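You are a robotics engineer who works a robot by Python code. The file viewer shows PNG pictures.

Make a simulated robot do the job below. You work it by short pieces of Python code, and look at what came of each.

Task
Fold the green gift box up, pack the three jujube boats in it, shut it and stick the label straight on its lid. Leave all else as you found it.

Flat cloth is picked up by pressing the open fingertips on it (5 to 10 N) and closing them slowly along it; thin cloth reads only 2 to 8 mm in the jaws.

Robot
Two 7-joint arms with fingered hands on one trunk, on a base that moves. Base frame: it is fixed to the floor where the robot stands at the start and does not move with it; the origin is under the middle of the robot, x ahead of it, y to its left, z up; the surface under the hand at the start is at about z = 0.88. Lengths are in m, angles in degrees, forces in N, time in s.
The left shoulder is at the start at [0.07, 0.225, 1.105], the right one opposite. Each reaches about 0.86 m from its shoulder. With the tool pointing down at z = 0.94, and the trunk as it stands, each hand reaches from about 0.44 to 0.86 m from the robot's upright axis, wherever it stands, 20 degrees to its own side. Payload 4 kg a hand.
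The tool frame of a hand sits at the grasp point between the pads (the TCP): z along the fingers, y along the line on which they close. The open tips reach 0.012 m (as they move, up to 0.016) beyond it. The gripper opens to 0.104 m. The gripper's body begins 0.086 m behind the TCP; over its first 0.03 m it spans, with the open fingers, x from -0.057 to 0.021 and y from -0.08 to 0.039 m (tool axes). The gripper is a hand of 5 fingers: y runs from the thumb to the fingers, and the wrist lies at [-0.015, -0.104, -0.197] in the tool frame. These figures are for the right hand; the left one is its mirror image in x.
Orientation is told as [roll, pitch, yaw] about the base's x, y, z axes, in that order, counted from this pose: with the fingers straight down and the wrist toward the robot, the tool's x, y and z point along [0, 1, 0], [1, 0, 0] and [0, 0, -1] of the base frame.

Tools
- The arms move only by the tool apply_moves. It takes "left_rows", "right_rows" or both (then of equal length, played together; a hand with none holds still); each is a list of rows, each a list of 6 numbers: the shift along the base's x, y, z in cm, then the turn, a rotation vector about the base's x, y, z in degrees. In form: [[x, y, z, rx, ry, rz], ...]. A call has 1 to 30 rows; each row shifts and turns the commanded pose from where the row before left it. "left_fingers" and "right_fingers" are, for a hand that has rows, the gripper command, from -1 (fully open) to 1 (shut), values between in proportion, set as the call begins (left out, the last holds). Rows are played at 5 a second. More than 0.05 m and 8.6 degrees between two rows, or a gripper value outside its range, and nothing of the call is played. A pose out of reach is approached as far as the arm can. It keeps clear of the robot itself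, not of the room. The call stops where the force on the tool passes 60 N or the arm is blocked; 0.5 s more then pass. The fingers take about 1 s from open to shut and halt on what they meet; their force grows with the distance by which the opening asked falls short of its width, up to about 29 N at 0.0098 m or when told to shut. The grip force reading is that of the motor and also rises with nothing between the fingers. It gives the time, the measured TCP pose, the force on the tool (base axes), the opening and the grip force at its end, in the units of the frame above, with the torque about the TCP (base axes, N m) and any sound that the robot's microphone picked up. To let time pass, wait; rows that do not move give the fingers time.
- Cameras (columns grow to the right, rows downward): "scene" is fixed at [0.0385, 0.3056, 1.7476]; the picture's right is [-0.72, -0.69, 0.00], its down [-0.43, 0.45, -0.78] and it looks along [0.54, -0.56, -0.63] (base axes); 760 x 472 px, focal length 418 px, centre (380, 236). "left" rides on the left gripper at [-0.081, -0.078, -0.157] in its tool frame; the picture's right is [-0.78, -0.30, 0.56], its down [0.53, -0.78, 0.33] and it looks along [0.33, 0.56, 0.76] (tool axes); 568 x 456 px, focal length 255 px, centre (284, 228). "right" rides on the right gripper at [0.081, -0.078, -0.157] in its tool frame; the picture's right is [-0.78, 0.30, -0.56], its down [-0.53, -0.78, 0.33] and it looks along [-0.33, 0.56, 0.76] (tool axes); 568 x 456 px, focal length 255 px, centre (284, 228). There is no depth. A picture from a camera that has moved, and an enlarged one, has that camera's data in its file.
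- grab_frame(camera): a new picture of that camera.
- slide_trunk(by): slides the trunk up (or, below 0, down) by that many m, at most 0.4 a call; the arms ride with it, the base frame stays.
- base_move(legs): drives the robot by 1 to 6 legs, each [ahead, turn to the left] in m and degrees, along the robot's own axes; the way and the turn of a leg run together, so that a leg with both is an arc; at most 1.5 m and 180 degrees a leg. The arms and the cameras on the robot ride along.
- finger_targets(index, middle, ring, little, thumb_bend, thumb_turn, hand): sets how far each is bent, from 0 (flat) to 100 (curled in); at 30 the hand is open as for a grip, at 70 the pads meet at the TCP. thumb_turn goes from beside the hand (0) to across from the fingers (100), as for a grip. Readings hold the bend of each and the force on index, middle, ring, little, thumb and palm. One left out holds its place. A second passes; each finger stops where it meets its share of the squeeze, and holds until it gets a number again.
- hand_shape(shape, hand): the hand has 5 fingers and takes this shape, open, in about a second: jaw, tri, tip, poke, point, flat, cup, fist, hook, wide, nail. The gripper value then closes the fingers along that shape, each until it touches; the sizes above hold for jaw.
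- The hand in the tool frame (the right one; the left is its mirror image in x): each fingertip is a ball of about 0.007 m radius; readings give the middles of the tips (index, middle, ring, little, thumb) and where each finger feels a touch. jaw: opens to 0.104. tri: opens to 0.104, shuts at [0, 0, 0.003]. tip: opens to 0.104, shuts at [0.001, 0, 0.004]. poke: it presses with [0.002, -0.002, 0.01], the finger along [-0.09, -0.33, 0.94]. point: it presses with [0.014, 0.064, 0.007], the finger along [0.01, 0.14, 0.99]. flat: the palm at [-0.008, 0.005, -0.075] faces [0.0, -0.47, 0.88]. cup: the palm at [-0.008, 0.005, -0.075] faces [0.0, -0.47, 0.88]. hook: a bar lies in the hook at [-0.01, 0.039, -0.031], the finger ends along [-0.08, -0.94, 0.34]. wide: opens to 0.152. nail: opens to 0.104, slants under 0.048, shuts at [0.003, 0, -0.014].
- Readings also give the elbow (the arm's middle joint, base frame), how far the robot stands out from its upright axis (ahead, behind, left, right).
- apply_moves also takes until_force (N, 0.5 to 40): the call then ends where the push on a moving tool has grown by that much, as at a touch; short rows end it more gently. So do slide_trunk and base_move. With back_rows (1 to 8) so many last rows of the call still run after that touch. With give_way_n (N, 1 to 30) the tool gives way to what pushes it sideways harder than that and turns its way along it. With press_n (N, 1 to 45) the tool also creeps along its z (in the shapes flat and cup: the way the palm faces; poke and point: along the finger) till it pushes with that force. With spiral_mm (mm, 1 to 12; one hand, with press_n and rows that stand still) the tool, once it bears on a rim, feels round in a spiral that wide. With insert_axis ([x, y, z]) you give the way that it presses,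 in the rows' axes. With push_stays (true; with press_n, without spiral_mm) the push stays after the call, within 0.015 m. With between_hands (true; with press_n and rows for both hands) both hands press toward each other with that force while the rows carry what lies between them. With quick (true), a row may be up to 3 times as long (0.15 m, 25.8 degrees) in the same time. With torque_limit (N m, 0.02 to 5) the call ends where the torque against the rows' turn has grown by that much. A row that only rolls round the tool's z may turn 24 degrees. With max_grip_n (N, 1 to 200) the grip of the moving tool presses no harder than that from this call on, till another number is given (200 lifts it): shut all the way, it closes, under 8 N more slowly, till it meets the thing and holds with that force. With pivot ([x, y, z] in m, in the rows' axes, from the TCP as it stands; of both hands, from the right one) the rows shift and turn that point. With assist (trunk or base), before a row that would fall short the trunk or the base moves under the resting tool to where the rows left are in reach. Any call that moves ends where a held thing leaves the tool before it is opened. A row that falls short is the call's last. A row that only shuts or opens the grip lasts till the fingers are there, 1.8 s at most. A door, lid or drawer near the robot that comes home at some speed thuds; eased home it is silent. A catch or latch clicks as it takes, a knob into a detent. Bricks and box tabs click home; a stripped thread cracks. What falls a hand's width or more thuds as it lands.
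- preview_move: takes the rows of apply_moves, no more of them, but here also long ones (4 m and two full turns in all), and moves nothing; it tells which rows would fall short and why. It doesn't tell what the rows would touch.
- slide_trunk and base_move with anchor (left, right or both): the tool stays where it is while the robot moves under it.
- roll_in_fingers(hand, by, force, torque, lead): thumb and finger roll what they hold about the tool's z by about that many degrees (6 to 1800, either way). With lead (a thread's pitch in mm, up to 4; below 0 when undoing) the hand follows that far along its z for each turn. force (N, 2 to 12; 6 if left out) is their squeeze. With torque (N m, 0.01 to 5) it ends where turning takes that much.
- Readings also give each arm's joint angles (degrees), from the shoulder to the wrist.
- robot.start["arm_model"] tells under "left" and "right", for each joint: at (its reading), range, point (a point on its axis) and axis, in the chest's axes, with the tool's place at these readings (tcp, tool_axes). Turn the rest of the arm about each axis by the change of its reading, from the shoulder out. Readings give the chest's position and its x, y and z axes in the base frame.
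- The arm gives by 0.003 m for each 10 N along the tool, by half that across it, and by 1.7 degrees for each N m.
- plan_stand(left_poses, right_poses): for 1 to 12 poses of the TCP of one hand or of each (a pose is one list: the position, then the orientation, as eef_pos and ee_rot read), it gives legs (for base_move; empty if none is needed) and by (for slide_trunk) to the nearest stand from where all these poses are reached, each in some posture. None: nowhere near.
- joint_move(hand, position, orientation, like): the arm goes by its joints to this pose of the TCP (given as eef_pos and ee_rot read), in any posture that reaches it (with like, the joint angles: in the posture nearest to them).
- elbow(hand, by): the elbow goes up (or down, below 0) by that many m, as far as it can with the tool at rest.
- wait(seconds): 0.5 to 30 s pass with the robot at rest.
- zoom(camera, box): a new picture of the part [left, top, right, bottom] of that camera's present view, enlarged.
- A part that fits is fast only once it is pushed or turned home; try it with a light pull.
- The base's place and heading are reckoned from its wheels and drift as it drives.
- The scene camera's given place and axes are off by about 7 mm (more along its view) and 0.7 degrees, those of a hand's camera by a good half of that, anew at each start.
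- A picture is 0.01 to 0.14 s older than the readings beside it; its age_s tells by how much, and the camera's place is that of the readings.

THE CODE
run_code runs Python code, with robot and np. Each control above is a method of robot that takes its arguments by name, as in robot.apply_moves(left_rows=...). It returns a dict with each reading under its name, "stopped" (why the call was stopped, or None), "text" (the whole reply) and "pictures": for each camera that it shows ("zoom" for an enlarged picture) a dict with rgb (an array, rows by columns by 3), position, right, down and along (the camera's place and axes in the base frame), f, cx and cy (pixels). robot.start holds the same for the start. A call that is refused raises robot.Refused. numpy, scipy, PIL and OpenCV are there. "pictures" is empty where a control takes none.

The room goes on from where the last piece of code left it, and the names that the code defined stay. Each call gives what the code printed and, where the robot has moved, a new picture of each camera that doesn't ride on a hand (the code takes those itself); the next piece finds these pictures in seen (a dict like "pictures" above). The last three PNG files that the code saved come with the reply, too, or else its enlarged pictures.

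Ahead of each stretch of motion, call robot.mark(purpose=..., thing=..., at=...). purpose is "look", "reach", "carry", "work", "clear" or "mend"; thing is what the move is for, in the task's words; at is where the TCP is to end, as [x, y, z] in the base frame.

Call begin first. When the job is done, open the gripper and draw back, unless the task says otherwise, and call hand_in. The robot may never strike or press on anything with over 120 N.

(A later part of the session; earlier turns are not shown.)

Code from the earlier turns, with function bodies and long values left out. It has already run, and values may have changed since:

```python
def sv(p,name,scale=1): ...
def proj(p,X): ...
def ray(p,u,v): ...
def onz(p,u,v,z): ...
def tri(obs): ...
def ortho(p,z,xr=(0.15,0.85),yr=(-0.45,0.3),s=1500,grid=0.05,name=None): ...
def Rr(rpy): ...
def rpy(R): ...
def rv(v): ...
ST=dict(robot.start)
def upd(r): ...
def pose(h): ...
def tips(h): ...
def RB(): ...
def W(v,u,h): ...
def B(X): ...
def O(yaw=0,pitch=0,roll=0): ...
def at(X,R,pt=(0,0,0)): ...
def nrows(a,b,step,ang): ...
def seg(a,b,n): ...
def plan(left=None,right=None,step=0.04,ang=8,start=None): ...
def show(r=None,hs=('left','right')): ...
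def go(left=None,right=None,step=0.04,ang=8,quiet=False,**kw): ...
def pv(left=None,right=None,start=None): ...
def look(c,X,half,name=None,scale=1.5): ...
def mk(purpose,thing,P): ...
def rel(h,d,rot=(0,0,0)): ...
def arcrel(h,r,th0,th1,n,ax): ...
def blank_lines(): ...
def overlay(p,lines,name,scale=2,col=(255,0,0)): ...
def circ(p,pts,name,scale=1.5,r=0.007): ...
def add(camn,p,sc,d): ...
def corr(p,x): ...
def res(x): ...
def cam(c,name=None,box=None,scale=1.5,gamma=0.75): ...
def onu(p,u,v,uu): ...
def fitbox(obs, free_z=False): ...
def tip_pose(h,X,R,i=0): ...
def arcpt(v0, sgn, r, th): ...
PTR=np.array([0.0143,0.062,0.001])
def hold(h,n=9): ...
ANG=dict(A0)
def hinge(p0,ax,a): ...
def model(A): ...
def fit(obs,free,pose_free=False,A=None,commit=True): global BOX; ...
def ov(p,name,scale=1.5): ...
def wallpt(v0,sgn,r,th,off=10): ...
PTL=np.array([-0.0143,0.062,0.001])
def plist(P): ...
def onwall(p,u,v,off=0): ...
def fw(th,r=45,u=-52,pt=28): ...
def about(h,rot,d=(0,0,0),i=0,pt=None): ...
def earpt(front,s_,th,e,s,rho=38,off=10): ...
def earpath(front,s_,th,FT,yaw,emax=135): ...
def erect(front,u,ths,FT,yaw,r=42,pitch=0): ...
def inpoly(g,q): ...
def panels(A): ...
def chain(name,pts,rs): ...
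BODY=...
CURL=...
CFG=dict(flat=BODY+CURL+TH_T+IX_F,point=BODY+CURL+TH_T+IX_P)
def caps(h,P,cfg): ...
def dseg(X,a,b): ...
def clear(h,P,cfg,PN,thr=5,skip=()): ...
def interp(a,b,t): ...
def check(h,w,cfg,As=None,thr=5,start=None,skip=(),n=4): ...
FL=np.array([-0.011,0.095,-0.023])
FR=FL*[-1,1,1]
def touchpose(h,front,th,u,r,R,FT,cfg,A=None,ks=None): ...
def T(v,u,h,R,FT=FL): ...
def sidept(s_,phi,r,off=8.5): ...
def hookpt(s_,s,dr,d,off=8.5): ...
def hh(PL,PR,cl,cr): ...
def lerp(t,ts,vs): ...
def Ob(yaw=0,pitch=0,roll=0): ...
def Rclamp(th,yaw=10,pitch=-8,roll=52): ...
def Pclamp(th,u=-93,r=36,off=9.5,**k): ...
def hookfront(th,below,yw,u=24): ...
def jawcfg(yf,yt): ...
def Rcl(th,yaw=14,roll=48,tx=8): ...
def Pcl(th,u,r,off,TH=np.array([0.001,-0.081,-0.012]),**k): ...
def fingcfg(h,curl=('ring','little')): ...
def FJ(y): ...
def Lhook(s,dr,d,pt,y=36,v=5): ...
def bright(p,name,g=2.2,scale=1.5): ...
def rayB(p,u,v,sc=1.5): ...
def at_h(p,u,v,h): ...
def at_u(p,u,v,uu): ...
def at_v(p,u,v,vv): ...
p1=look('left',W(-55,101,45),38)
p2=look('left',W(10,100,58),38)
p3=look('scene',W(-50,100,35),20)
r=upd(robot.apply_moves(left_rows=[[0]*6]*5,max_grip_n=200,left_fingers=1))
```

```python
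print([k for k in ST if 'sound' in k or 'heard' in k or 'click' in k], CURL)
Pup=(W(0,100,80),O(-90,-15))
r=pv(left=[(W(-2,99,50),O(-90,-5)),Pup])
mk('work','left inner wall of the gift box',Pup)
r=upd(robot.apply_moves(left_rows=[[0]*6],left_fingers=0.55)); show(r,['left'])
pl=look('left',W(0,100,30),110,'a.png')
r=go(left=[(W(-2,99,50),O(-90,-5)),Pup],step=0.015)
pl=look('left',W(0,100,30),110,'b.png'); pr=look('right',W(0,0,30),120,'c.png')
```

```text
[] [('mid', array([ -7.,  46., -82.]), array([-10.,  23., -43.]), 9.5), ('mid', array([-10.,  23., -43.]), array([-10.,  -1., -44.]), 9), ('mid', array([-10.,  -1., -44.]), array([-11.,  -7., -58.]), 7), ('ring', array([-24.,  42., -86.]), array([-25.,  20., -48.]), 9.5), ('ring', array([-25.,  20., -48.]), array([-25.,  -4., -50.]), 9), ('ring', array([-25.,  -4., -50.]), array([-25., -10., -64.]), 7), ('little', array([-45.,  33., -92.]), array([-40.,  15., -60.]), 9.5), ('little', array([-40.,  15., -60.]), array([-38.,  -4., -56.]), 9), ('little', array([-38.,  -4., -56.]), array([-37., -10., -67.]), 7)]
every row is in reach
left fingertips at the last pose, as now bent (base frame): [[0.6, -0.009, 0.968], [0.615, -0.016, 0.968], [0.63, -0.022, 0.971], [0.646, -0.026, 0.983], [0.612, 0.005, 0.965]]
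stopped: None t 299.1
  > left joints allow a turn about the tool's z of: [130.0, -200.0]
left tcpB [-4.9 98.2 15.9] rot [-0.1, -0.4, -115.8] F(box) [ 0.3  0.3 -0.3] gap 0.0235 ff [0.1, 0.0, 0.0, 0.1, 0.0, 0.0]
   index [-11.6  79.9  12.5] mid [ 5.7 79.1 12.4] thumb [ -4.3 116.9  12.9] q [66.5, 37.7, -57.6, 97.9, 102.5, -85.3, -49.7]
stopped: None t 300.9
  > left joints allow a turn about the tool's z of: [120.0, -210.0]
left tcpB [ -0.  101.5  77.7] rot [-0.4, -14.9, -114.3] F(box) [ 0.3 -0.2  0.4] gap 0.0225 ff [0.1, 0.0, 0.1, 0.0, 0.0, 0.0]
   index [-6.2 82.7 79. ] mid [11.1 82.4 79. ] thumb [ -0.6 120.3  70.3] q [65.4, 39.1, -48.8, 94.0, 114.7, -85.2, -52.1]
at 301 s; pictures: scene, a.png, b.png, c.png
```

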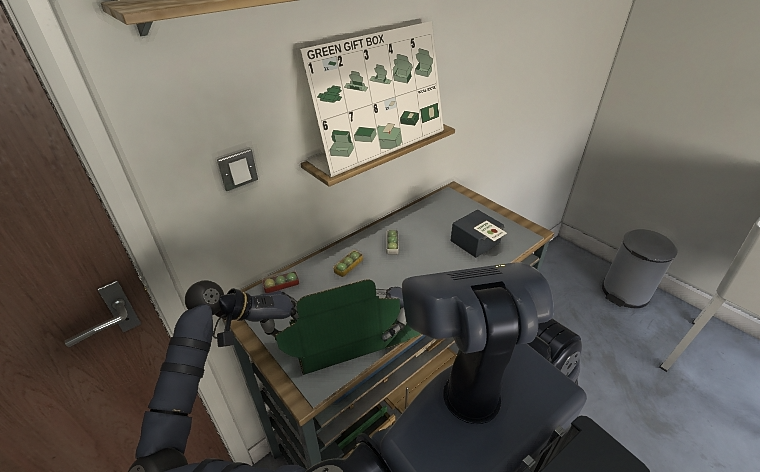

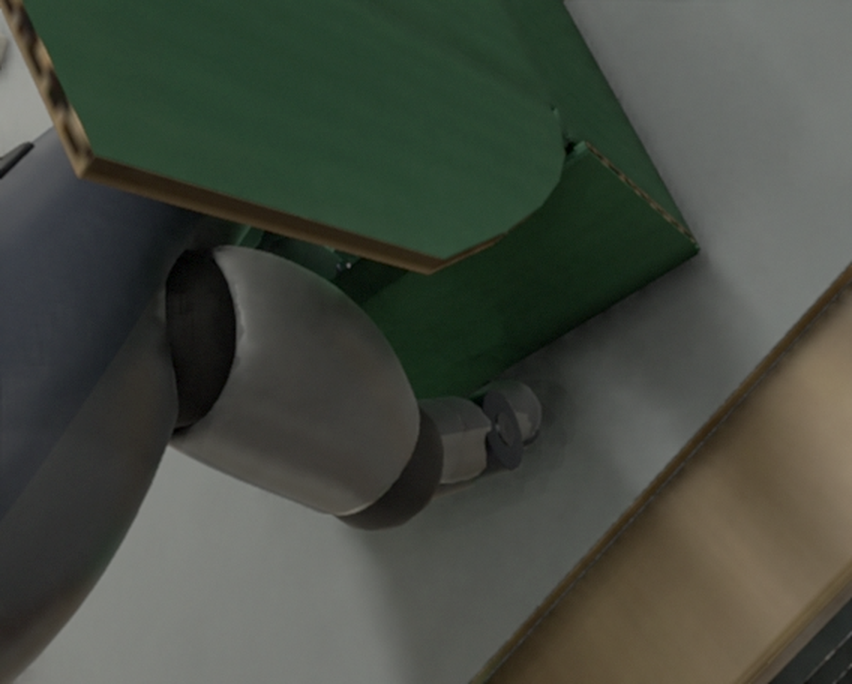

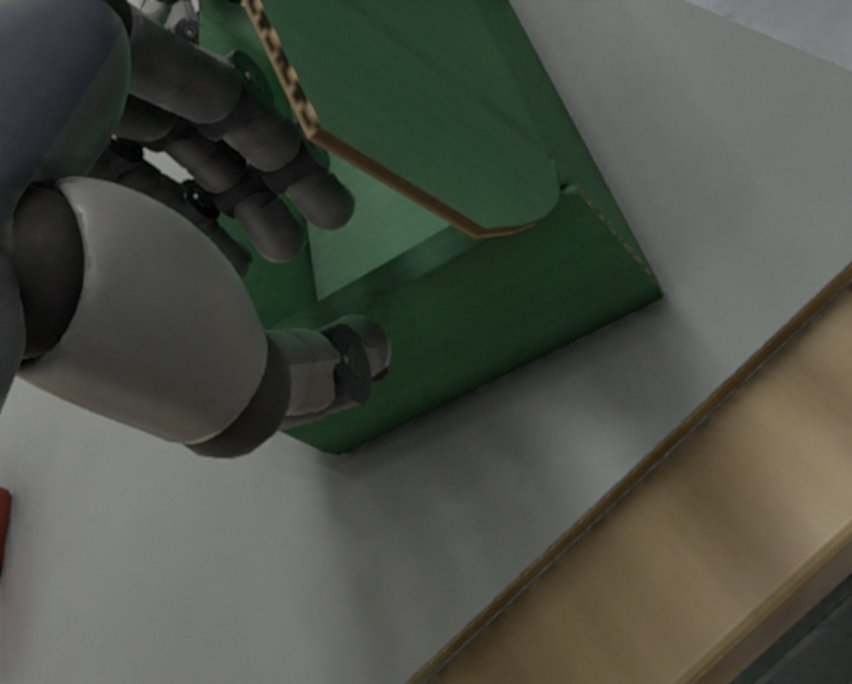

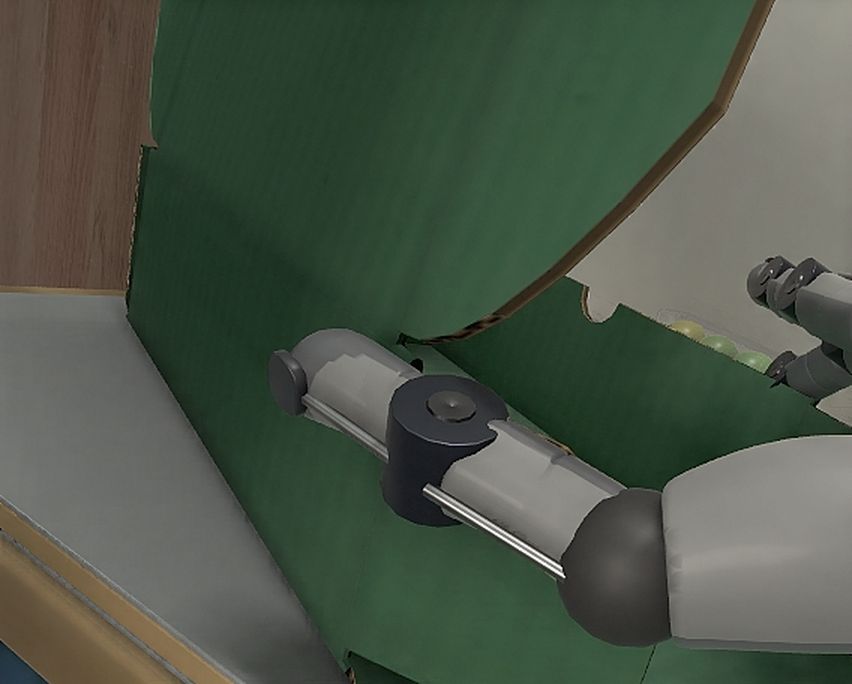

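```python
ANG.update(sL=90,sL2=90,sL3=90,f=90)
ps=look('scene',W(0,0,20),70,'a.png')
fit([(pl,1.5,{'cBL':(661,294),'cFL':(338,450),'sideBL':(575,186)}),
     (pr,1.5,{'cBL':(128,315),'cBR':(346,664),'nL':(585,286),'nR':(621,303),'FtopR':(816,403)})],['f','sL'],True)
p1=look('left',W(0,100,58),60); bright(p1,'b.png'); q=dict(p1); q['rgb']=np.clip(p1['rgb']*2.2,0,255).astype(np.uint8); ov(q,'c.png')
```

```text
{'f': 86.8, 'sL': 88.6} c [ 0.566  -0.095   0.8905] yaw -24.8 res [-0.1 -3.3 -2.6 -0.3 -0.9  0.4 -1.6 -1.2 -0.  -0.7  0.  -0.3  0.5  0.4
 -0.6 -0.8]
at 301 s; pictures: a.png, b.png, c.png
```

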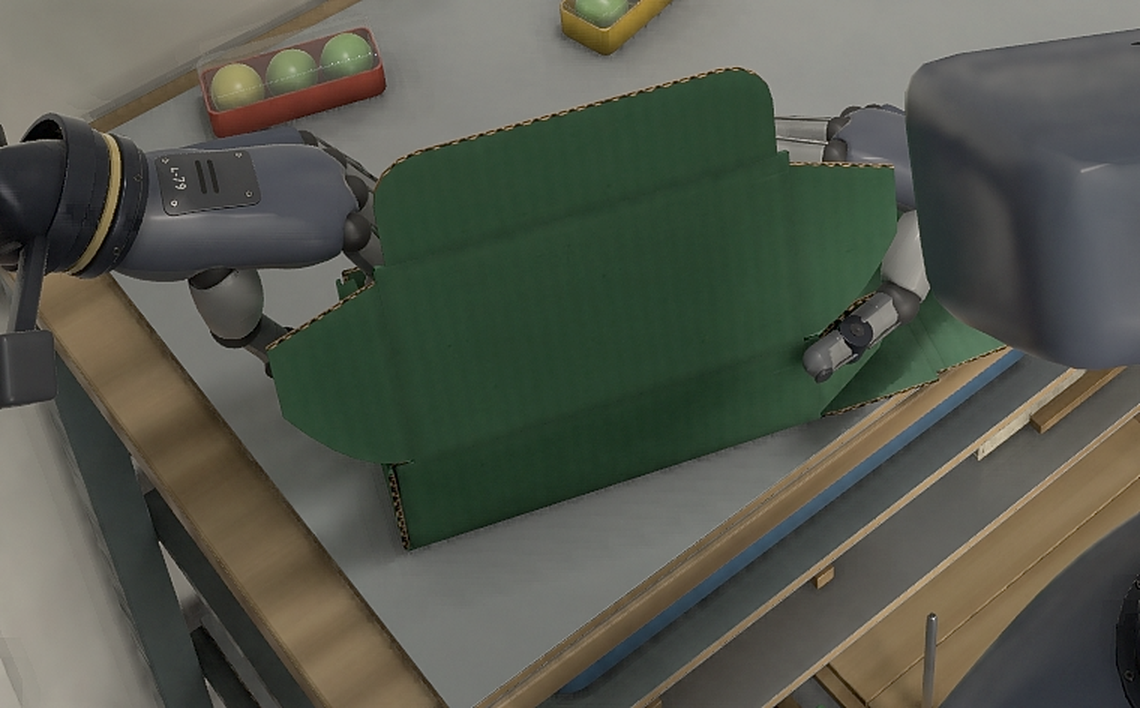

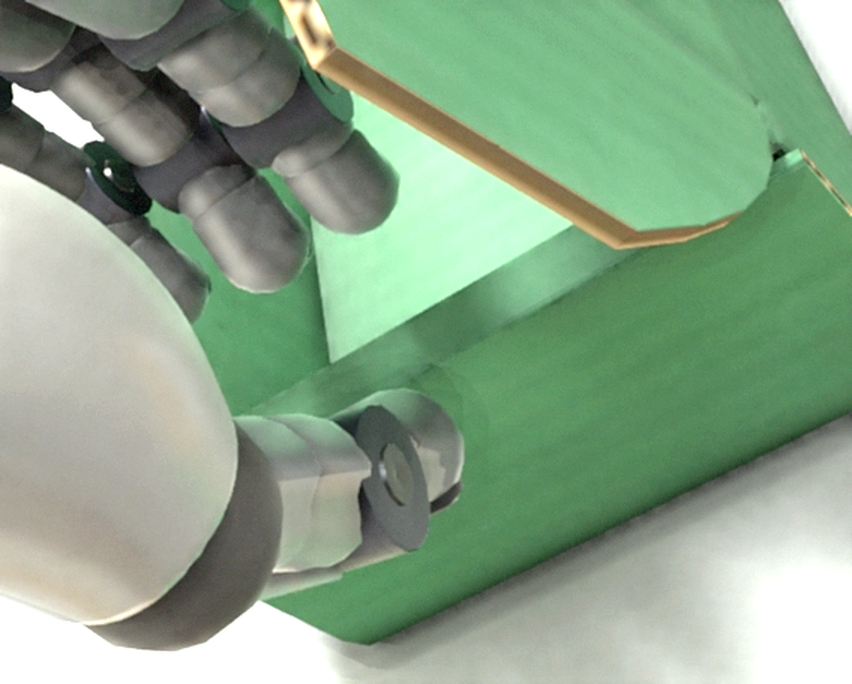

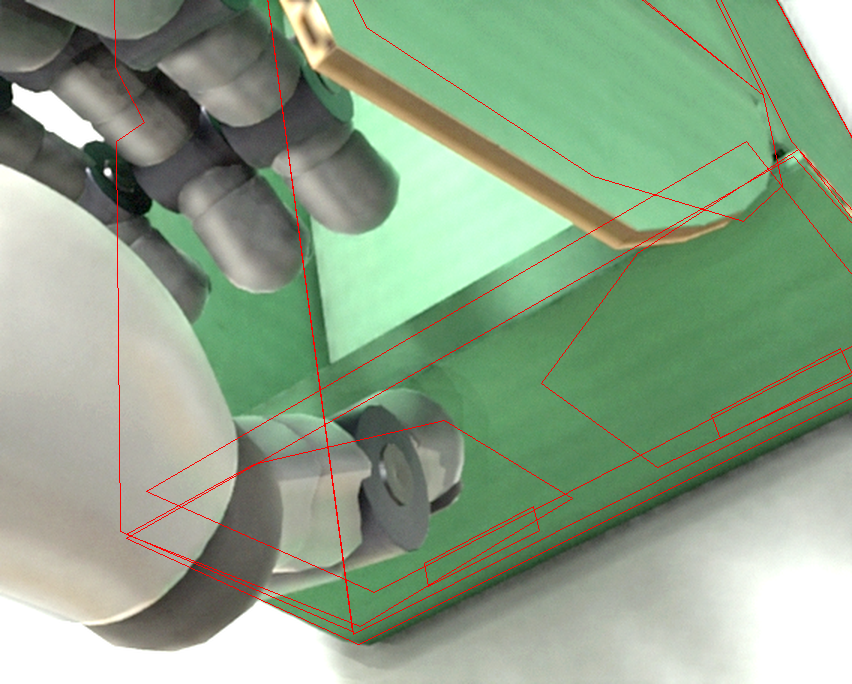

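```python
mk('work','top of the left inner wall',W(0,101.5,66))
r=go(left=[(W(0,102,76),O(-90,-5))],step=0.005,ang=3,left_fingers=1)
r=go(left=[rel('left',[0,0,-22])],step=0.003,until_force=26)
print(ST['left_fingertips'],ST['left_touch']); p,R=pose('left'); print([B(p+R@np.array(t)) for t in ST['left_touch'] if t is not None])
p1=look('left',W(0,100,58),60); bright(p1,'b.png')
```

```text
stopped: None t 302.1
  > left joints allow a turn about the tool's z of: [130.0, -240.0]
left tcpB [ -0.  101.9  76.8] rot [0.1, -5.0, -115.0] F(box) [ 0.4 -0.9  0.1] gap 0.0 ff [0.0, 0.0, 0.0, 0.0, 0.0, 0.0]
   index [-6.3 95.9 72.9] mid [10.8 97.1 74.9] thumb [ -0.3 103.9  75. ] q [70.4, 36.9, -53.0, 95.8, 108.3, -88.3, -47.3]
stopped: None t 304.2
  > left joints allow a turn about the tool's z of: [130.0, -230.0]
  > heard: click, click
left tcpB [ 0.2 98.1 67.8] rot [1.0, -5.5, -115.1] F(box) [ 1.8 -4.  22.4] gap 0.0 ff [0.0, 44.5, 0.9, 0.1, 0.0, 0.0]
   index [-6.7 94.9 63.9] mid [11.4 97.7 68.7] thumb [ 1.5 91.9 69.3] q [68.8, 37.2, -52.8, 96.4, 107.5, -86.8, -48.5]
[[-0.0069, 0.0029, 0.0041], [0.0112, 0.0005, -0.0006], [0.0276, 0.0018, 0.0], [0.0438, 0.0034, -0.0118], [0.0014, 0.0063, -0.0008]] [None, [0.0065, 0.0002, 0.0024], [0.0311, -0.0009, 0.0084], None, None]
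[array([ 6.7, 97.7, 65.6]), array([31.4, 98.1, 59.9])]
at 304 s; pictures: scene, b.png
```

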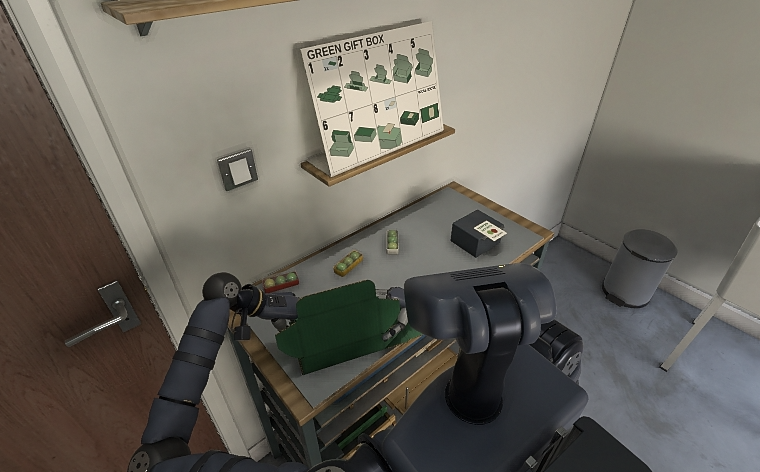

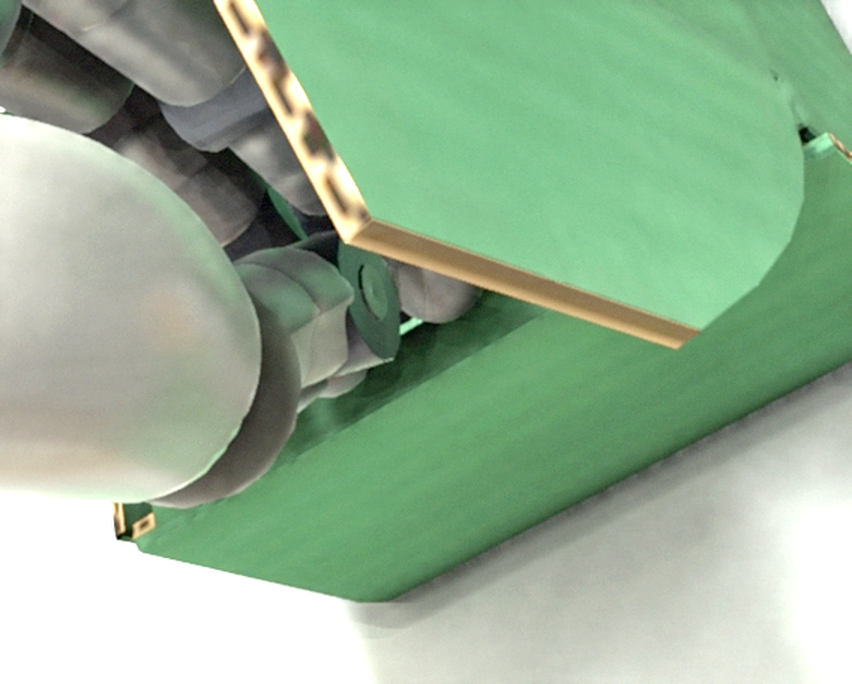

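```python
ps=look('scene',W(0,0,20),70,'a.png')
print(PTL,PTR,FL,FR); print(BODY)
```

```text
[-0.0143  0.062   0.001 ] [0.0143 0.062  0.001 ] [-0.011  0.095 -0.023] [ 0.011  0.095 -0.023]
[('palm', array([ 10.,  38., -88.]), array([   5.,  -45., -130.]), 16), ('palm', array([-15.,  38., -90.]), array([ -15.,  -45., -130.]), 17), ('palm', array([-43.,  30., -94.]), array([ -35.,  -45., -130.]), 15), ('wrist', array([ -15.,  -62., -142.]), array([ -15., -104., -197.]), 45), ('cam', array([  81.,  -80., -160.]), array([  84.,  -84., -166.]), 24), ('camarm', array([  81.,  -84., -166.]), array([  10.,  -85., -175.]), 10)]
at 304 s; pictures: a.png
```

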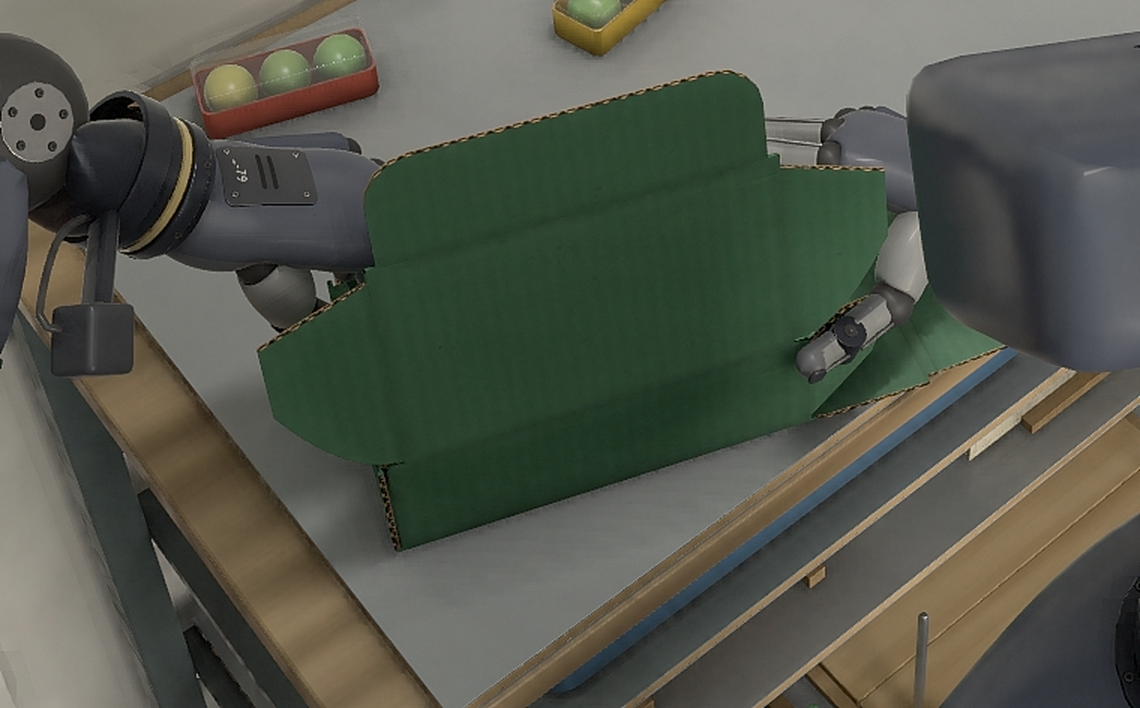

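```python
fit([(ps,1.5,{'cBL':(402,549),'cBR':(813,418),'lidtipL':(365,268),'lidtipR':(779,155),'dL1':(259,350),'dR1':(885,169)})],['b','l'],False)
ANG.update(f=88,eFL=90,eBL=90,sL=90,sL2=90,sL3=90,eBR=55,eFR=0)
print([c for c in CFG['point'] if c[0] in('thumb','index')]); print([c for c in CFG['flat'] if c[0] in('thumb','index')])
PN=panels(ANG)
for yaw in (-90,-105):
  for pt in (-15,-5,5,15):
    for u in (-10,10,30):
        for v in (-10,5):
            P=at(W(v,u,7),O(yaw,pt),PTL); c=clear('left',P,'point',PN,8,skip=('floor',)); c.pop('index-table',None)
            print(yaw,pt,u,v,c)
```

```text
4.,  45., -81.]), array([ 14.,  58., -40.]), 9), ('index', array([ 14.,  58., -40.]), array([ 14.,  61., -15.]), 8.5)]
[('thumb', array([   8.,  -30., -105.]), array([ 15., -18., -48.]), 17), ('thumb', array([ 15., -18., -48.]), array([ 18.,   8., -22.]), 10), ('thumb', array([ 18.,   8., -22.]), array([ 18.,  31., -27.]), 8), ('index', array([ 13.,  45., -81.]), array([ 12.,  70., -51.]), 9), ('index', array([ 12.,  70., -51.]), array([ 11.5,  85. , -33. ]), 8.5)]
-90 -15 -10 -10 {'little-front': 5.6, 'thumb-eFL': 4.6, 'thumb-eBL': -3.5, 'thumb-outL': -9.4, 'thumb-inL': -14.8, 'tip-table': 2.7}
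-90 -15 -10 5 {'cam-dL': 5.1, 'ring-front': 5.8, 'little-front': -9.2, 'thumb-eFL': -2.9, 'thumb-eBL': 2.7, 'thumb-outL': -9.5, 'thumb-inL': -14.8, 'tip-table': 2.7}
-90 -15 10 -10 {'mid-eFL': 0.5, 'mid-inL': -2.8, 'mid-outL': 3.0, 'ring-eFL': -4.0, 'ring-outL': -1.4, 'ring-inL': -6.3, 'little-front': 5.6, 'little-eFL': -4.9, 'little-outL': -2.2, 'little-inL': -6.6, 'thumb-eFL': -0.2, 'thumb-eBL': -17.5, 'thumb-outL': -17.7, 'thumb-inL': -15.7, 'tip-table': 2.7}
-90 -15 10 5 {'mid-eFL': 0.3, 'mid-inL': -3.0, 'mid-outL': 3.0, 'ring-front': 5.7, 'ring-eFL': -4.0, 'ring-outL': -1.4, 'ring-inL': -6.8, 'little-front': -9.2, 'little-eFL': -4.7, 'little-outL': -2.2, 'little-inL': -5.9, 'thumb-eFL': -14.8, 'thumb-eBL': -5.8, 'thumb-outL': -16.9, 'thumb-inL': -15.6, 'tip-table': 2.7}
-90 -15 30 -10 {'mid-inL': -8.8, 'mid-eFL': -8.9, 'mid-outL': -8.5, 'ring-eFL': -9.1, 'ring-inL': -9.0, 'ring-outL': -8.3, 'little-front': 5.6, 'little-eFL': -9.1, 'little-outL': -9.0, 'little-inL': -9.3, 'thumb-eBL': -9.5, 'thumb-outL': -10.0, 'thumb-inL': -10.7, 'tip-table': 2.7}
-90 -15 30 5 {'mid-inL': -9.0, 'mid-eFL': -9.0, 'mid-outL': -9.2, 'ring-front': 5.8, 'ring-eFL': -8.9, 'ring-inL': -9.3, 'ring-outL': -9.0, 'little-front': -8.9, 'little-eFL': -8.9, 'little-outL': -9.8, 'little-inL': -5.5, 'thumb-eFL': -6.1, 'thumb-eBL': -1.1, 'thumb-outL': -9.4, 'thumb-inL': -9.9, 'tip-table': 2.7}
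-90 -5 -10 -10 {'little-front': 7.6, 'thumb-outL': 6.4, 'thumb-inL': 0.7, 'tip-table': 2.9}
-90 -5 -10 5 {'cam-dL': -4.4, 'ring-front': 6.1, 'little-front': -6.1, 'thumb-outL': 6.4, 'thumb-inL': 0.7, 'tip-table': 2.9}
-90 -5 10 -10 {'mid-inL': 4.9, 'ring-inL': 3.0, 'little-front': 7.6, 'little-inL': 4.4, 'thumb-eFL': 3.5, 'thumb-eBL': -9.2, 'thumb-outL': -12.7, 'thumb-inL': -17.6, 'tip-table': 2.9}
-90 -5 10 5 {'cam-dL': 6.3, 'mid-inL': 4.9, 'ring-front': 6.0, 'ring-inL': 3.0, 'little-front': -6.1, 'little-inL': 4.6, 'thumb-eFL': -6.9, 'thumb-eBL': -1.8, 'thumb-outL': -12.7, 'thumb-inL': -18.3, 'tip-table': 2.9}
-90 -5 30 -10 {'mid-eFL': -5.7, 'mid-outL': -7.7, 'mid-inL': -8.4, 'ring-eFL': -9.4, 'ring-outL': -8.1, 'ring-inL': -8.1, 'little-front': 7.6, 'little-inL': -9.8, 'little-eFL': -6.9, 'little-outL': -7.4, 'thumb-eFL': 6.3, 'thumb-eBL': -9.7, 'thumb-outL': -9.8, 'thumb-inL': -9.9, 'tip-table': 2.9}
-90 -5 30 5 {'mid-eFL': -7.4, 'mid-outL': -7.4, 'mid-inL': -8.5, 'ring-front': 6.1, 'ring-eFL': -8.4, 'ring-outL': -7.7, 'ring-inL': -9.1, 'little-front': -6.1, 'little-inL': -6.8, 'little-eFL': -7.6, 'little-outL': -7.6, 'thumb-eFL': -6.1, 'thumb-eBL': -0.3, 'thumb-outL': -10.3, 'thumb-inL': -9.7, 'tip-table': 2.9}
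-90 5 -10 -10 {'tip-table': 3.1}
-90 5 -10 5 {'cam-dL': 7.2, 'ring-front': 6.5, 'little-front': 3.1, 'tip-table': 3.1}
-90 5 10 -10 {'thumb-eBL': 5.7, 'thumb-outL': -0.3, 'thumb-inL': -6.2, 'tip-table': 3.1}
-90 5 10 5 {'ring-front': 6.4, 'little-front': 3.0, 'thumb-outL': -0.3, 'thumb-inL': -6.2, 'tip-table': 3.1}
-90 5 30 -10 {'mid-eFL': 6.6, 'mid-outL': 4.1, 'mid-inL': -2.0, 'ring-eFL': 3.8, 'ring-outL': 2.1, 'ring-inL': -3.2, 'little-eFL': 7.4, 'little-outL': 5.5, 'little-inL': 1.3, 'thumb-eBL': -2.4, 'thumb-outL': -14.6, 'thumb-inL': -9.8, 'tip-table': 3.1}
-90 5 30 5 {'mid-eFL': 2.5, 'mid-outL': 4.0, 'mid-inL': -2.0, 'ring-front': 6.4, 'ring-eFL': 2.4, 'ring-outL': 2.1, 'ring-inL': -3.3, 'little-front': 3.1, 'little-eFL': 6.9, 'little-outL': 5.5, 'little-inL': 1.8, 'thumb-eFL': 0.7, 'thumb-eBL': 4.0, 'thumb-outL': -14.5, 'thumb-inL': -10.0, 'tip-table': 3.1}
-90 15 -10 -10 {'wrist-tuck': 1.9, 'camarm-tuck': -1.9, 'tip-table': 3.3}
-90 15 -10 5 {'cam-tuck': 4.0, 'camarm-tuck': -3.0, 'tip-table': 3.3}
-90 15 10 -10 {'wrist-tuck': 5.9, 'tip-table': 3.3}
-90 15 10 5 {'tip-table': 3.3}
-90 15 30 -10 {'thumb-outL': -0.8, 'thumb-inL': -2.9, 'tip-table': 3.3}
-90 15 30 5 {'thumb-outL': -0.8, 'thumb-inL': -2.9, 'tip-table': 3.3}
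-105 -15 -10 -10 {'ring-front': 2.5, 'little-front': -9.6, 'thumb-eFL': -2.2, 'thumb-outL': -5.4, 'thumb-inL': -10.8, 'tip-table': 2.7}
-105 -15 -10 5 {'mid-front': 2.2, 'ring-front': -10.3, 'little-front': 1.0, 'thumb-eFL': -5.6, 'thumb-outL': -5.4, 'thumb-inL': -10.8, 'tip-table': 2.7}
-105 -15 10 -10 {'mid-inL': 6.2, 'ring-front': 2.6, 'ring-inL': 5.6, 'little-front': -9.6, 'thumb-eFL': -17.4, 'thumb-eBL': 2.7, 'thumb-outL': -17.9, 'thumb-inL': -17.7, 'tip-table': 2.7}
-105 -15 10 5 {'mid-front': 2.1, 'mid-inL': 6.3, 'ring-front': -9.0, 'little-front': 1.1, 'thumb-eFL': -18.0, 'thumb-outL': -17.7, 'thumb-inL': -17.2, 'tip-table': 2.7}
-105 -15 30 -10 {'mid-eFL': -6.7, 'mid-outL': -7.7, 'mid-inL': -7.5, 'ring-front': 2.7, 'ring-eFL': -7.2, 'ring-outL': -6.3, 'ring-inL': -7.4, 'little-front': -10.2, 'little-eFL': -7.3, 'little-outL': -4.2, 'little-inL': -1.5, 'thumb-eFL': -10.0, 'thumb-outL': -9.8, 'thumb-inL': -10.1, 'thumb-eBL': 2.0, 'tip-table': 2.7}
-105 -15 30 5 {'mid-front': 2.2, 'mid-eFL': -8.0, 'mid-outL': -6.3, 'mid-inL': -7.6, 'ring-front': -9.5, 'ring-eFL': -4.8, 'ring-outL': -2.0, 'ring-inL': -0.2, 'little-front': 1.0, 'little-eFL': 6.8, 'thumb-eFL': -9.7, 'thumb-outL': -9.5, 'thumb-inL': -9.8, 'tip-table': 2.7}
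-105 -5 -10 -10 {'cam-dL': -2.4, 'ring-front': 4.7, 'little-front': -7.4, 'thumb-inL': 4.0, 'tip-table': 2.9}
-105 -5 -10 5 {'cam-dL': 7.5, 'mid-front': 4.8, 'ring-front': -9.6, 'little-front': 0.8, 'thumb-inL': 4.0, 'tip-table': 2.9}
-105 -5 10 -10 {'ring-front': 4.7, 'little-front': -7.5, 'thumb-eFL': -7.1, 'thumb-eBL': 4.8, 'thumb-outL': -9.6, 'thumb-inL': -15.4, 'tip-table': 2.9}
-105 -5 10 5 {'mid-front': 4.8, 'ring-front': -9.2, 'little-front': 0.8, 'thumb-eFL': -9.8, 'thumb-outL': -9.6, 'thumb-inL': -15.4, 'tip-table': 2.9}
-105 -5 30 -10 {'mid-eFL': -0.6, 'mid-outL': 0.1, 'mid-inL': -6.0, 'ring-front': 4.8, 'ring-eFL': 1.8, 'ring-outL': 1.9, 'ring-inL': -3.4, 'little-front': -7.4, 'little-eFL': 5.7, 'little-inL': 2.4, 'little-outL': 6.0, 'thumb-eFL': -10.1, 'thumb-eBL': 2.8, 'thumb-outL': -10.5, 'thumb-inL': -10.2, 'tip-table': 2.9}
-105 -5 30 5 {'mid-front': 4.8, 'mid-eFL': -1.0, 'mid-outL': 0.1, 'mid-inL': -6.0, 'ring-front': -8.9, 'ring-eFL': 1.6, 'ring-outL': 2.7, 'ring-inL': 1.4, 'little-front': 0.9, 'thumb-eFL': -10.9, 'thumb-outL': -10.5, 'thumb-inL': -11.1, 'tip-table': 2.9}
-105 5 -10 -10 {'cam-dL': 5.7, 'little-front': 3.4, 'tip-table': 3.1}
-105 5 -10 5 {'mid-front': 7.3, 'ring-front': -3.3, 'little-front': 5.7, 'tip-table': 3.1}
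-105 5 10 -10 {'little-front': 3.4, 'thumb-eFL': 7.9, 'thumb-outL': 2.0, 'thumb-inL': -3.9, 'tip-table': 3.1}
-105 5 10 5 {'mid-front': 7.3, 'ring-front': -3.3, 'little-front': 5.6, 'thumb-eFL': 3.2, 'thumb-outL': 2.0, 'thumb-inL': -3.9, 'tip-table': 3.1}
-105 5 30 -10 {'mid-inL': 6.3, 'little-front': 3.5, 'thumb-eFL': 1.2, 'thumb-outL': -15.4, 'thumb-inL': -11.9, 'thumb-eBL': 5.5, 'tip-table': 3.1}
-105 5 30 5 {'mid-front': 7.3, 'mid-inL': 6.4, 'ring-front': -3.3, 'little-front': 5.6, 'thumb-eFL': -5.6, 'thumb-outL': -15.4, 'thumb-inL': -11.9, 'tip-table': 3.1}
-105 15 -10 -10 {'cam-tuck': -4.3, 'camarm-tuck': 2.4, 'tip-table': 3.3}
-105 15 -10 5 {'cam-tuck': -13.4, 'camarm-tuck': 4.3, 'ring-front': 3.8, 'tip-table': 3.3}
-105 15 10 -10 {'tip-table': 3.3}
-105 15 10 5 {'cam-tuck': 6.2, 'ring-front': 3.2, 'tip-table': 3.3}
-105 15 30 -10 {'thumb-outL': 0.2, 'thumb-inL': -2.4, 'tip-table': 3.3}
-105 15 30 5 {'ring-front': 3.2, 'thumb-eFL': 7.6, 'thumb-outL': 0.2, 'thumb-inL': -2.4, 'tip-table': 3.3}
at 304 s; pictures: none, as the robot has not moved
```

```python
print(ANG['b'],ANG['l'])
PH=at(W(8,42,7),O(-90,3),FJ(46)); print(B(PH[0]))
for A in ({},{'b':80},{'b':76}):
    a=dict(ANG); a.update(A); print(A,clear('left',PH,jawcfg(46,46),panels(a),12,skip=('floor',)))
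Pa=(W(-1,98,78),O(-90,-3)); Pb=at(W(8,42,35),O(-90,3),FJ(46))
check('left',[Pa,Pb],jawcfg(46,46),thr=8)
r=pv(left=[Pa,Pb,PH])
# right hand retreat
cf=fingcfg('right'); print(clear('right',pose('right'),cf,panels(ANG),6))
R1=rel('right',[3,-65,12]); check('right',[R1],cf,As=[{}],thr=6)
print(B(R1[0]),rpy(O(90,-12)))
```

```text
87.82935920196775 13.146874038738819
[-3.  87.7 13.9]
{} {'index-table': 3.8, 'mid-table': 3.8, 'ring-table': 7.8, 'little-front': 10.1, 'thumb-outL': 7.7, 'thumb-table': 9.1}
{'b': 80} {'index-table': 3.8, 'mid-table': 3.8, 'ring-table': 7.8, 'little-front': 10.1, 'thumb-outL': 7.7, 'thumb-table': 9.1}
{'b': 76} {'index-table': 3.8, 'mid-table': 3.8, 'ring-table': 7.8, 'little-front': 10.1, 'thumb-outL': 7.7, 'thumb-table': 9.1}
0 {}
1 {}
every row is in reach
left fingertips at the last pose, as now bent (base frame): [[0.594, -0.011, 0.886], [0.611, -0.016, 0.89], [0.626, -0.024, 0.889], [0.639, -0.032, 0.901], [0.6, -0.018, 0.891]]
{'mid-front': -4.9, 'mid-eFR': 1.4, 'thumb-eBR': -10.5, 'thumb-back': -8.5}
0 {'mid-front': -4.0, 'mid-eFR': -3.8, 'thumb-back': -7.4, 'thumb-eBR': -7.8}
[  25.3 -168.1   24.9] [ 6.36110936e-15 -1.20000000e+01  6.51844918e+01]
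at 304 s; pictures: scene
```

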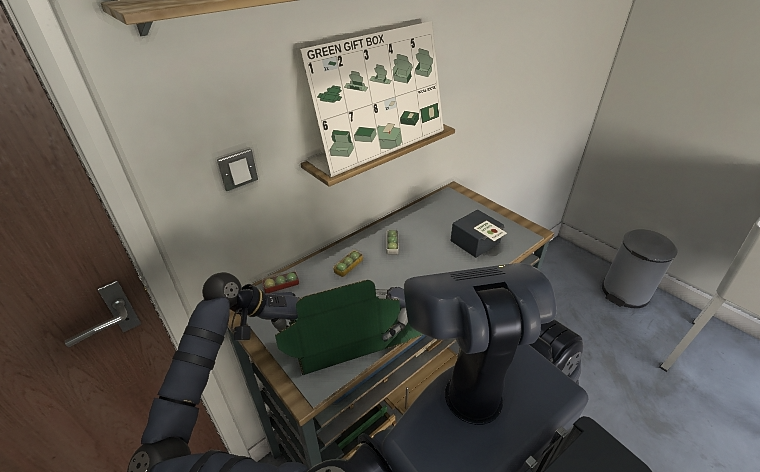

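```python
mk('reach','floor of the gift box, to hold it',PH)
r=go(left=[(W(-1,98,84),O(-90,-3))],step=0.02,quiet=True)
r=go(left=[(W(-2,92,78),O(-90,0)),Pb,at(W(8,42,16),O(-90,3),FJ(46))],step=0.015,ang=2,left_fingers=-0.46)
mk('work','floor of the gift box, to hold it',PH)
hold('left',16); show(None,['right'])
pl=cam('left','b.png')
```

```text
stopped: None t 306.8
  > left joints allow a turn about the tool's z of: [140.0, -220.0]
left tcpB [-2.9 89.  22.6] rot [0.2, 3.0, -115.0] F(box) [-0.5  0.3  0.5] gap 0.0755 ff [0.1, 0.1, 0.0, 0.0, 0.1, 0.0]
   index [-8.8 44.1 16.9] mid [ 7.8 45.2 16.9] thumb [ -2.6 134.9  22.4] q [68.9, 35.2, -59.2, 98.9, 99.6, -86.4, -44.9]
stopped: None t 309.1
  > left joints allow a turn about the tool's z of: [140.0, -220.0]
left tcpB [-2.5 86.6 14.2] rot [0.4, 1.7, -115.0] F(box) [-0.9  2.1 15.2] gap 0.0748 ff [7.4, 7.3, 0.0, 0.0, 0.0, 0.0]
   index [-9.4 42.4  8.9] mid [ 8.2 43.1 10. ] thumb [ -2.3 132.5  13. ] q [67.2, 35.5, -58.8, 98.9, 99.4, -85.1, -46.2]
right tcpB [  22.5 -103.1   12.8] rot [26.2, -40.3, 12.5] F(box) [2.3 0.3 1.1] gap 0.1269 ff [0.1, 4.1, 0.0, 0.6, 1.6, 0.0]
   index [ 64.9 -67.9  84. ] mid [ 66.2 -80.4  40.6] thumb [-70.8 -95.9  54.7] q [-5.2, 29.1, -2.9, 134.4, 59.4, -44.1, -1.5]
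at 309 s; pictures: scene, b.png
```

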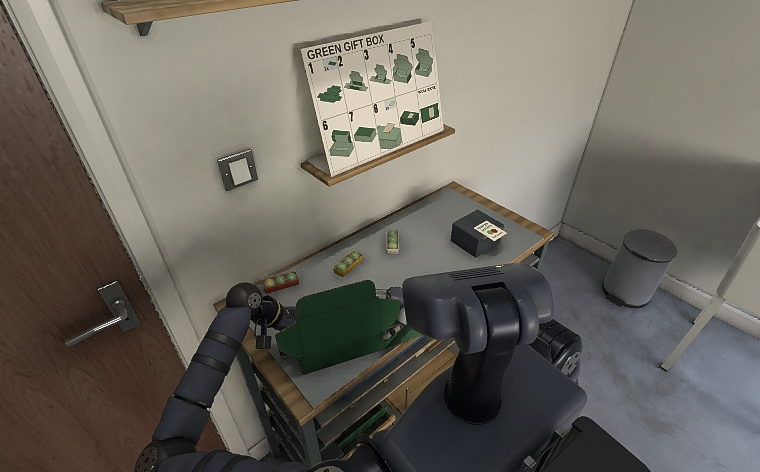

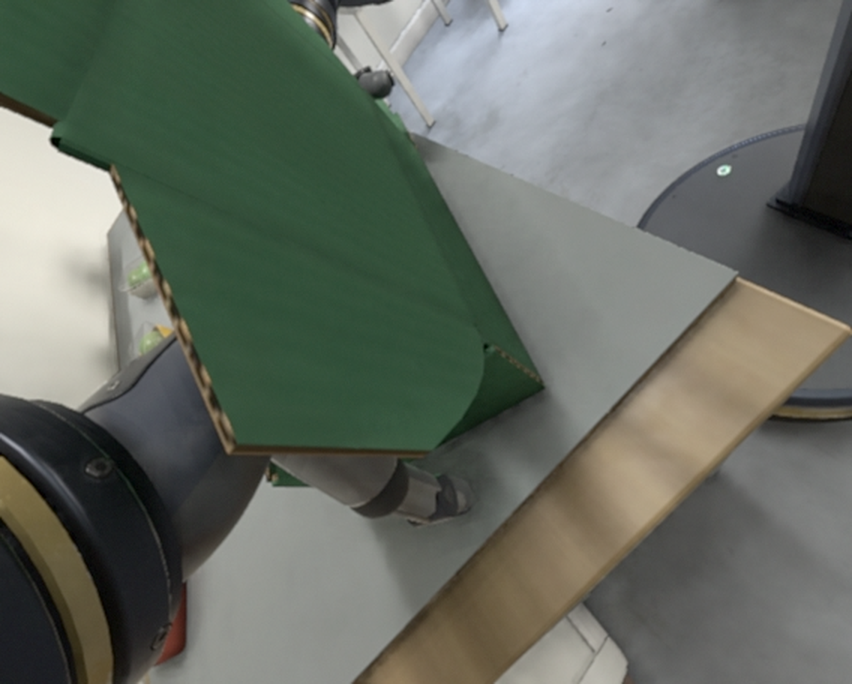

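```python
ANG.update(f=80,b=80,l=10)
RO=O(88,-18)
def Rear(front,e,s=30,rho=39,off=8.5,R=None,th=80): 
    v,u,h=earpt(front,-1,th,e,s,rho,off); return at(W(v,u,h-1.5),RO if R is None else R,PTR)
R1=rel('right',[0,-68,6]); R2=at(W(88,-150,48),RO,PTR)
Rm=interp(R1,R2,0.35); Rm=(Rm[0]+RB()@np.array([0,-0.02,0.03]),Rm[1])
print(B(R1[0]),B(Rm[0]),B(R2[0]))
check('right',[R1,Rm],fingcfg('right'),thr=6)
wF=[Rear(True,e,off=o) for e,o in((0,14),(25,8.5),(50,8.5),(75,8.5),(100,8.5),(120,8.5),(136,8.5))]
print('F'); check('right',[R2]+wF,'point',As=[{}]+[{'eFR':e} for e in(0,25,50,75,100,120,136)],start=Rm,thr=6)
wB=[at(W(15,-120,38),RO,PTR),at(W(-10,-150,38),RO,PTR)]+[Rear(False,e,off=o) for e,o in((50,14),(75,8.5),(100,8.5),(120,8.5),(136,8.5))]
ANG['eFR']=136
print('B'); check('right',wB,'point',As=[{'eFR':80},{}]+[{'eBR':e} for e in(55,75,100,120,136)],start=wF[-1],thr=6)
ANG['eFR']=0
r=pv(right=[R1,Rm,R2]+wF+wB)
```

```text
[  22.5 -171.1   18.8] [  49.7 -204.6   52.7] [ 100.2 -209.7   29.8]
0 {'mid-front': -7.0, 'mid-eFR': -7.2, 'thumb-back': -6.8, 'thumb-eBR': -8.5}
1 {}
F
0 {}
1 {'index-eFR': 1.7, 'tip-eFR': 3.3}
2 {'index-eFR': -1.0, 'tip-eFR': 0.5}
3 {'index-eFR': -0.4, 'tip-eFR': 1.0}
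4 {'index-eFR': 2.1, 'tip-eFR': 1.1}
5 {'index-eFR': 4.0, 'tip-eFR': 0.9}
6 {'index-eFR': 4.7, 'tip-eFR': 0.7}
7 {'index-eFR': 4.4, 'tip-eFR': 0.4}
B
0 {'tip-eFR': 2.0}
1 {}
2 {'tip-eBR': 5.8}
3 {'tip-eBR': 1.2, 'index-eBR': 3.6}
4 {'index-eBR': 4.0, 'tip-eBR': 1.0}
5 {'index-eBR': 4.8, 'tip-eBR': 1.0}
6 {'index-eBR': 4.6, 'tip-eBR': 0.9}
every row is in reach
right fingertips at the last pose, as now bent (base frame): [[0.518, -0.138, 0.947], [0.526, -0.17, 0.918], [0.5, -0.249, 0.962], [0.51, -0.256, 0.967], [0.394, -0.205, 0.938]]
at 309 s; pictures: scene
```

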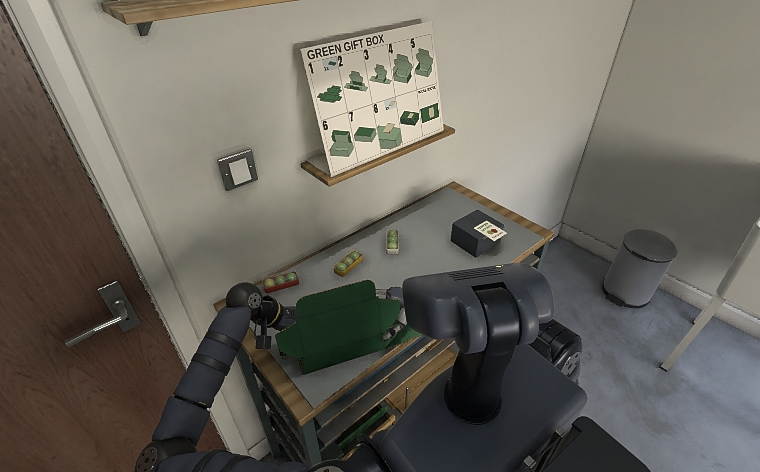

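```python
mk('reach','right front ear of the gift box',R2)
r=go(right=[R1,Rm],step=0.02,ang=6)
r=upd(robot.hand_shape(hand='right',shape='point')); show(r)
ps=look('scene',W(0,-20,20),70,'a.png'); pr=look('right',W(0,-60,30),150,'c.png')
```

```text
stopped: stopped in row 3 (right hand): the held thing left the tool; the commanded pose is now the measured one t 310.1
  > right joints allow a turn about the tool's z of: [30.0, -210.0]
  > stopped in row 3 (right hand): the held thing left the tool; the commanded pose is now the measured one
right tcpB [  22.9 -126.    14.6] rot [26.1, -40.4, 12.0] F(box) [ 1.5 -3.7  0.7] gap 0.1239 ff [0.0, 2.0, 2.9, 0.1, 0.0, 0.0]
   index [ 65.4 -91.2  85.9] mid [  63.3 -107.    38.4] thumb [ -66.7 -117.7   54.5] q [-7.9, 33.1, 0.7, 134.5, 65.0, -41.8, -3.4]
stopped: None t 311.7
left tcpB [-2.6 88.4 15. ] rot [0.7, 1.5, -114.4] F(box) [ 4.2  1.1 12.6] gap 0.0782 ff [0.0, 13.1, 0.0, 0.1, 0.0, 0.0]
   index [-8.1 43.7  9.7] mid [ 8.1 39.2  9.4] thumb [ -2.8 134.2  13.6] q [66.9, 35.7, -58.5, 99.1, 99.2, -84.5, -46.1]
right tcpB [  23.2 -122.7   16.2] rot [26.0, -40.4, 12.4] F(box) [-0.1 -0.4  4.2] gap 0.096 ff [0.1, 0.0, 0.0, 0.0, 3.7, 0.1]
   index [ 51.5 -86.3  63.3] mid [  14.8 -167.9   43.6] thumb [  24.3 -117.1   62.9] q [-7.7, 33.2, 0.5, 134.6, 65.0, -42.0, -3.2]
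at 312 s; pictures: scene, a.png, c.png
```

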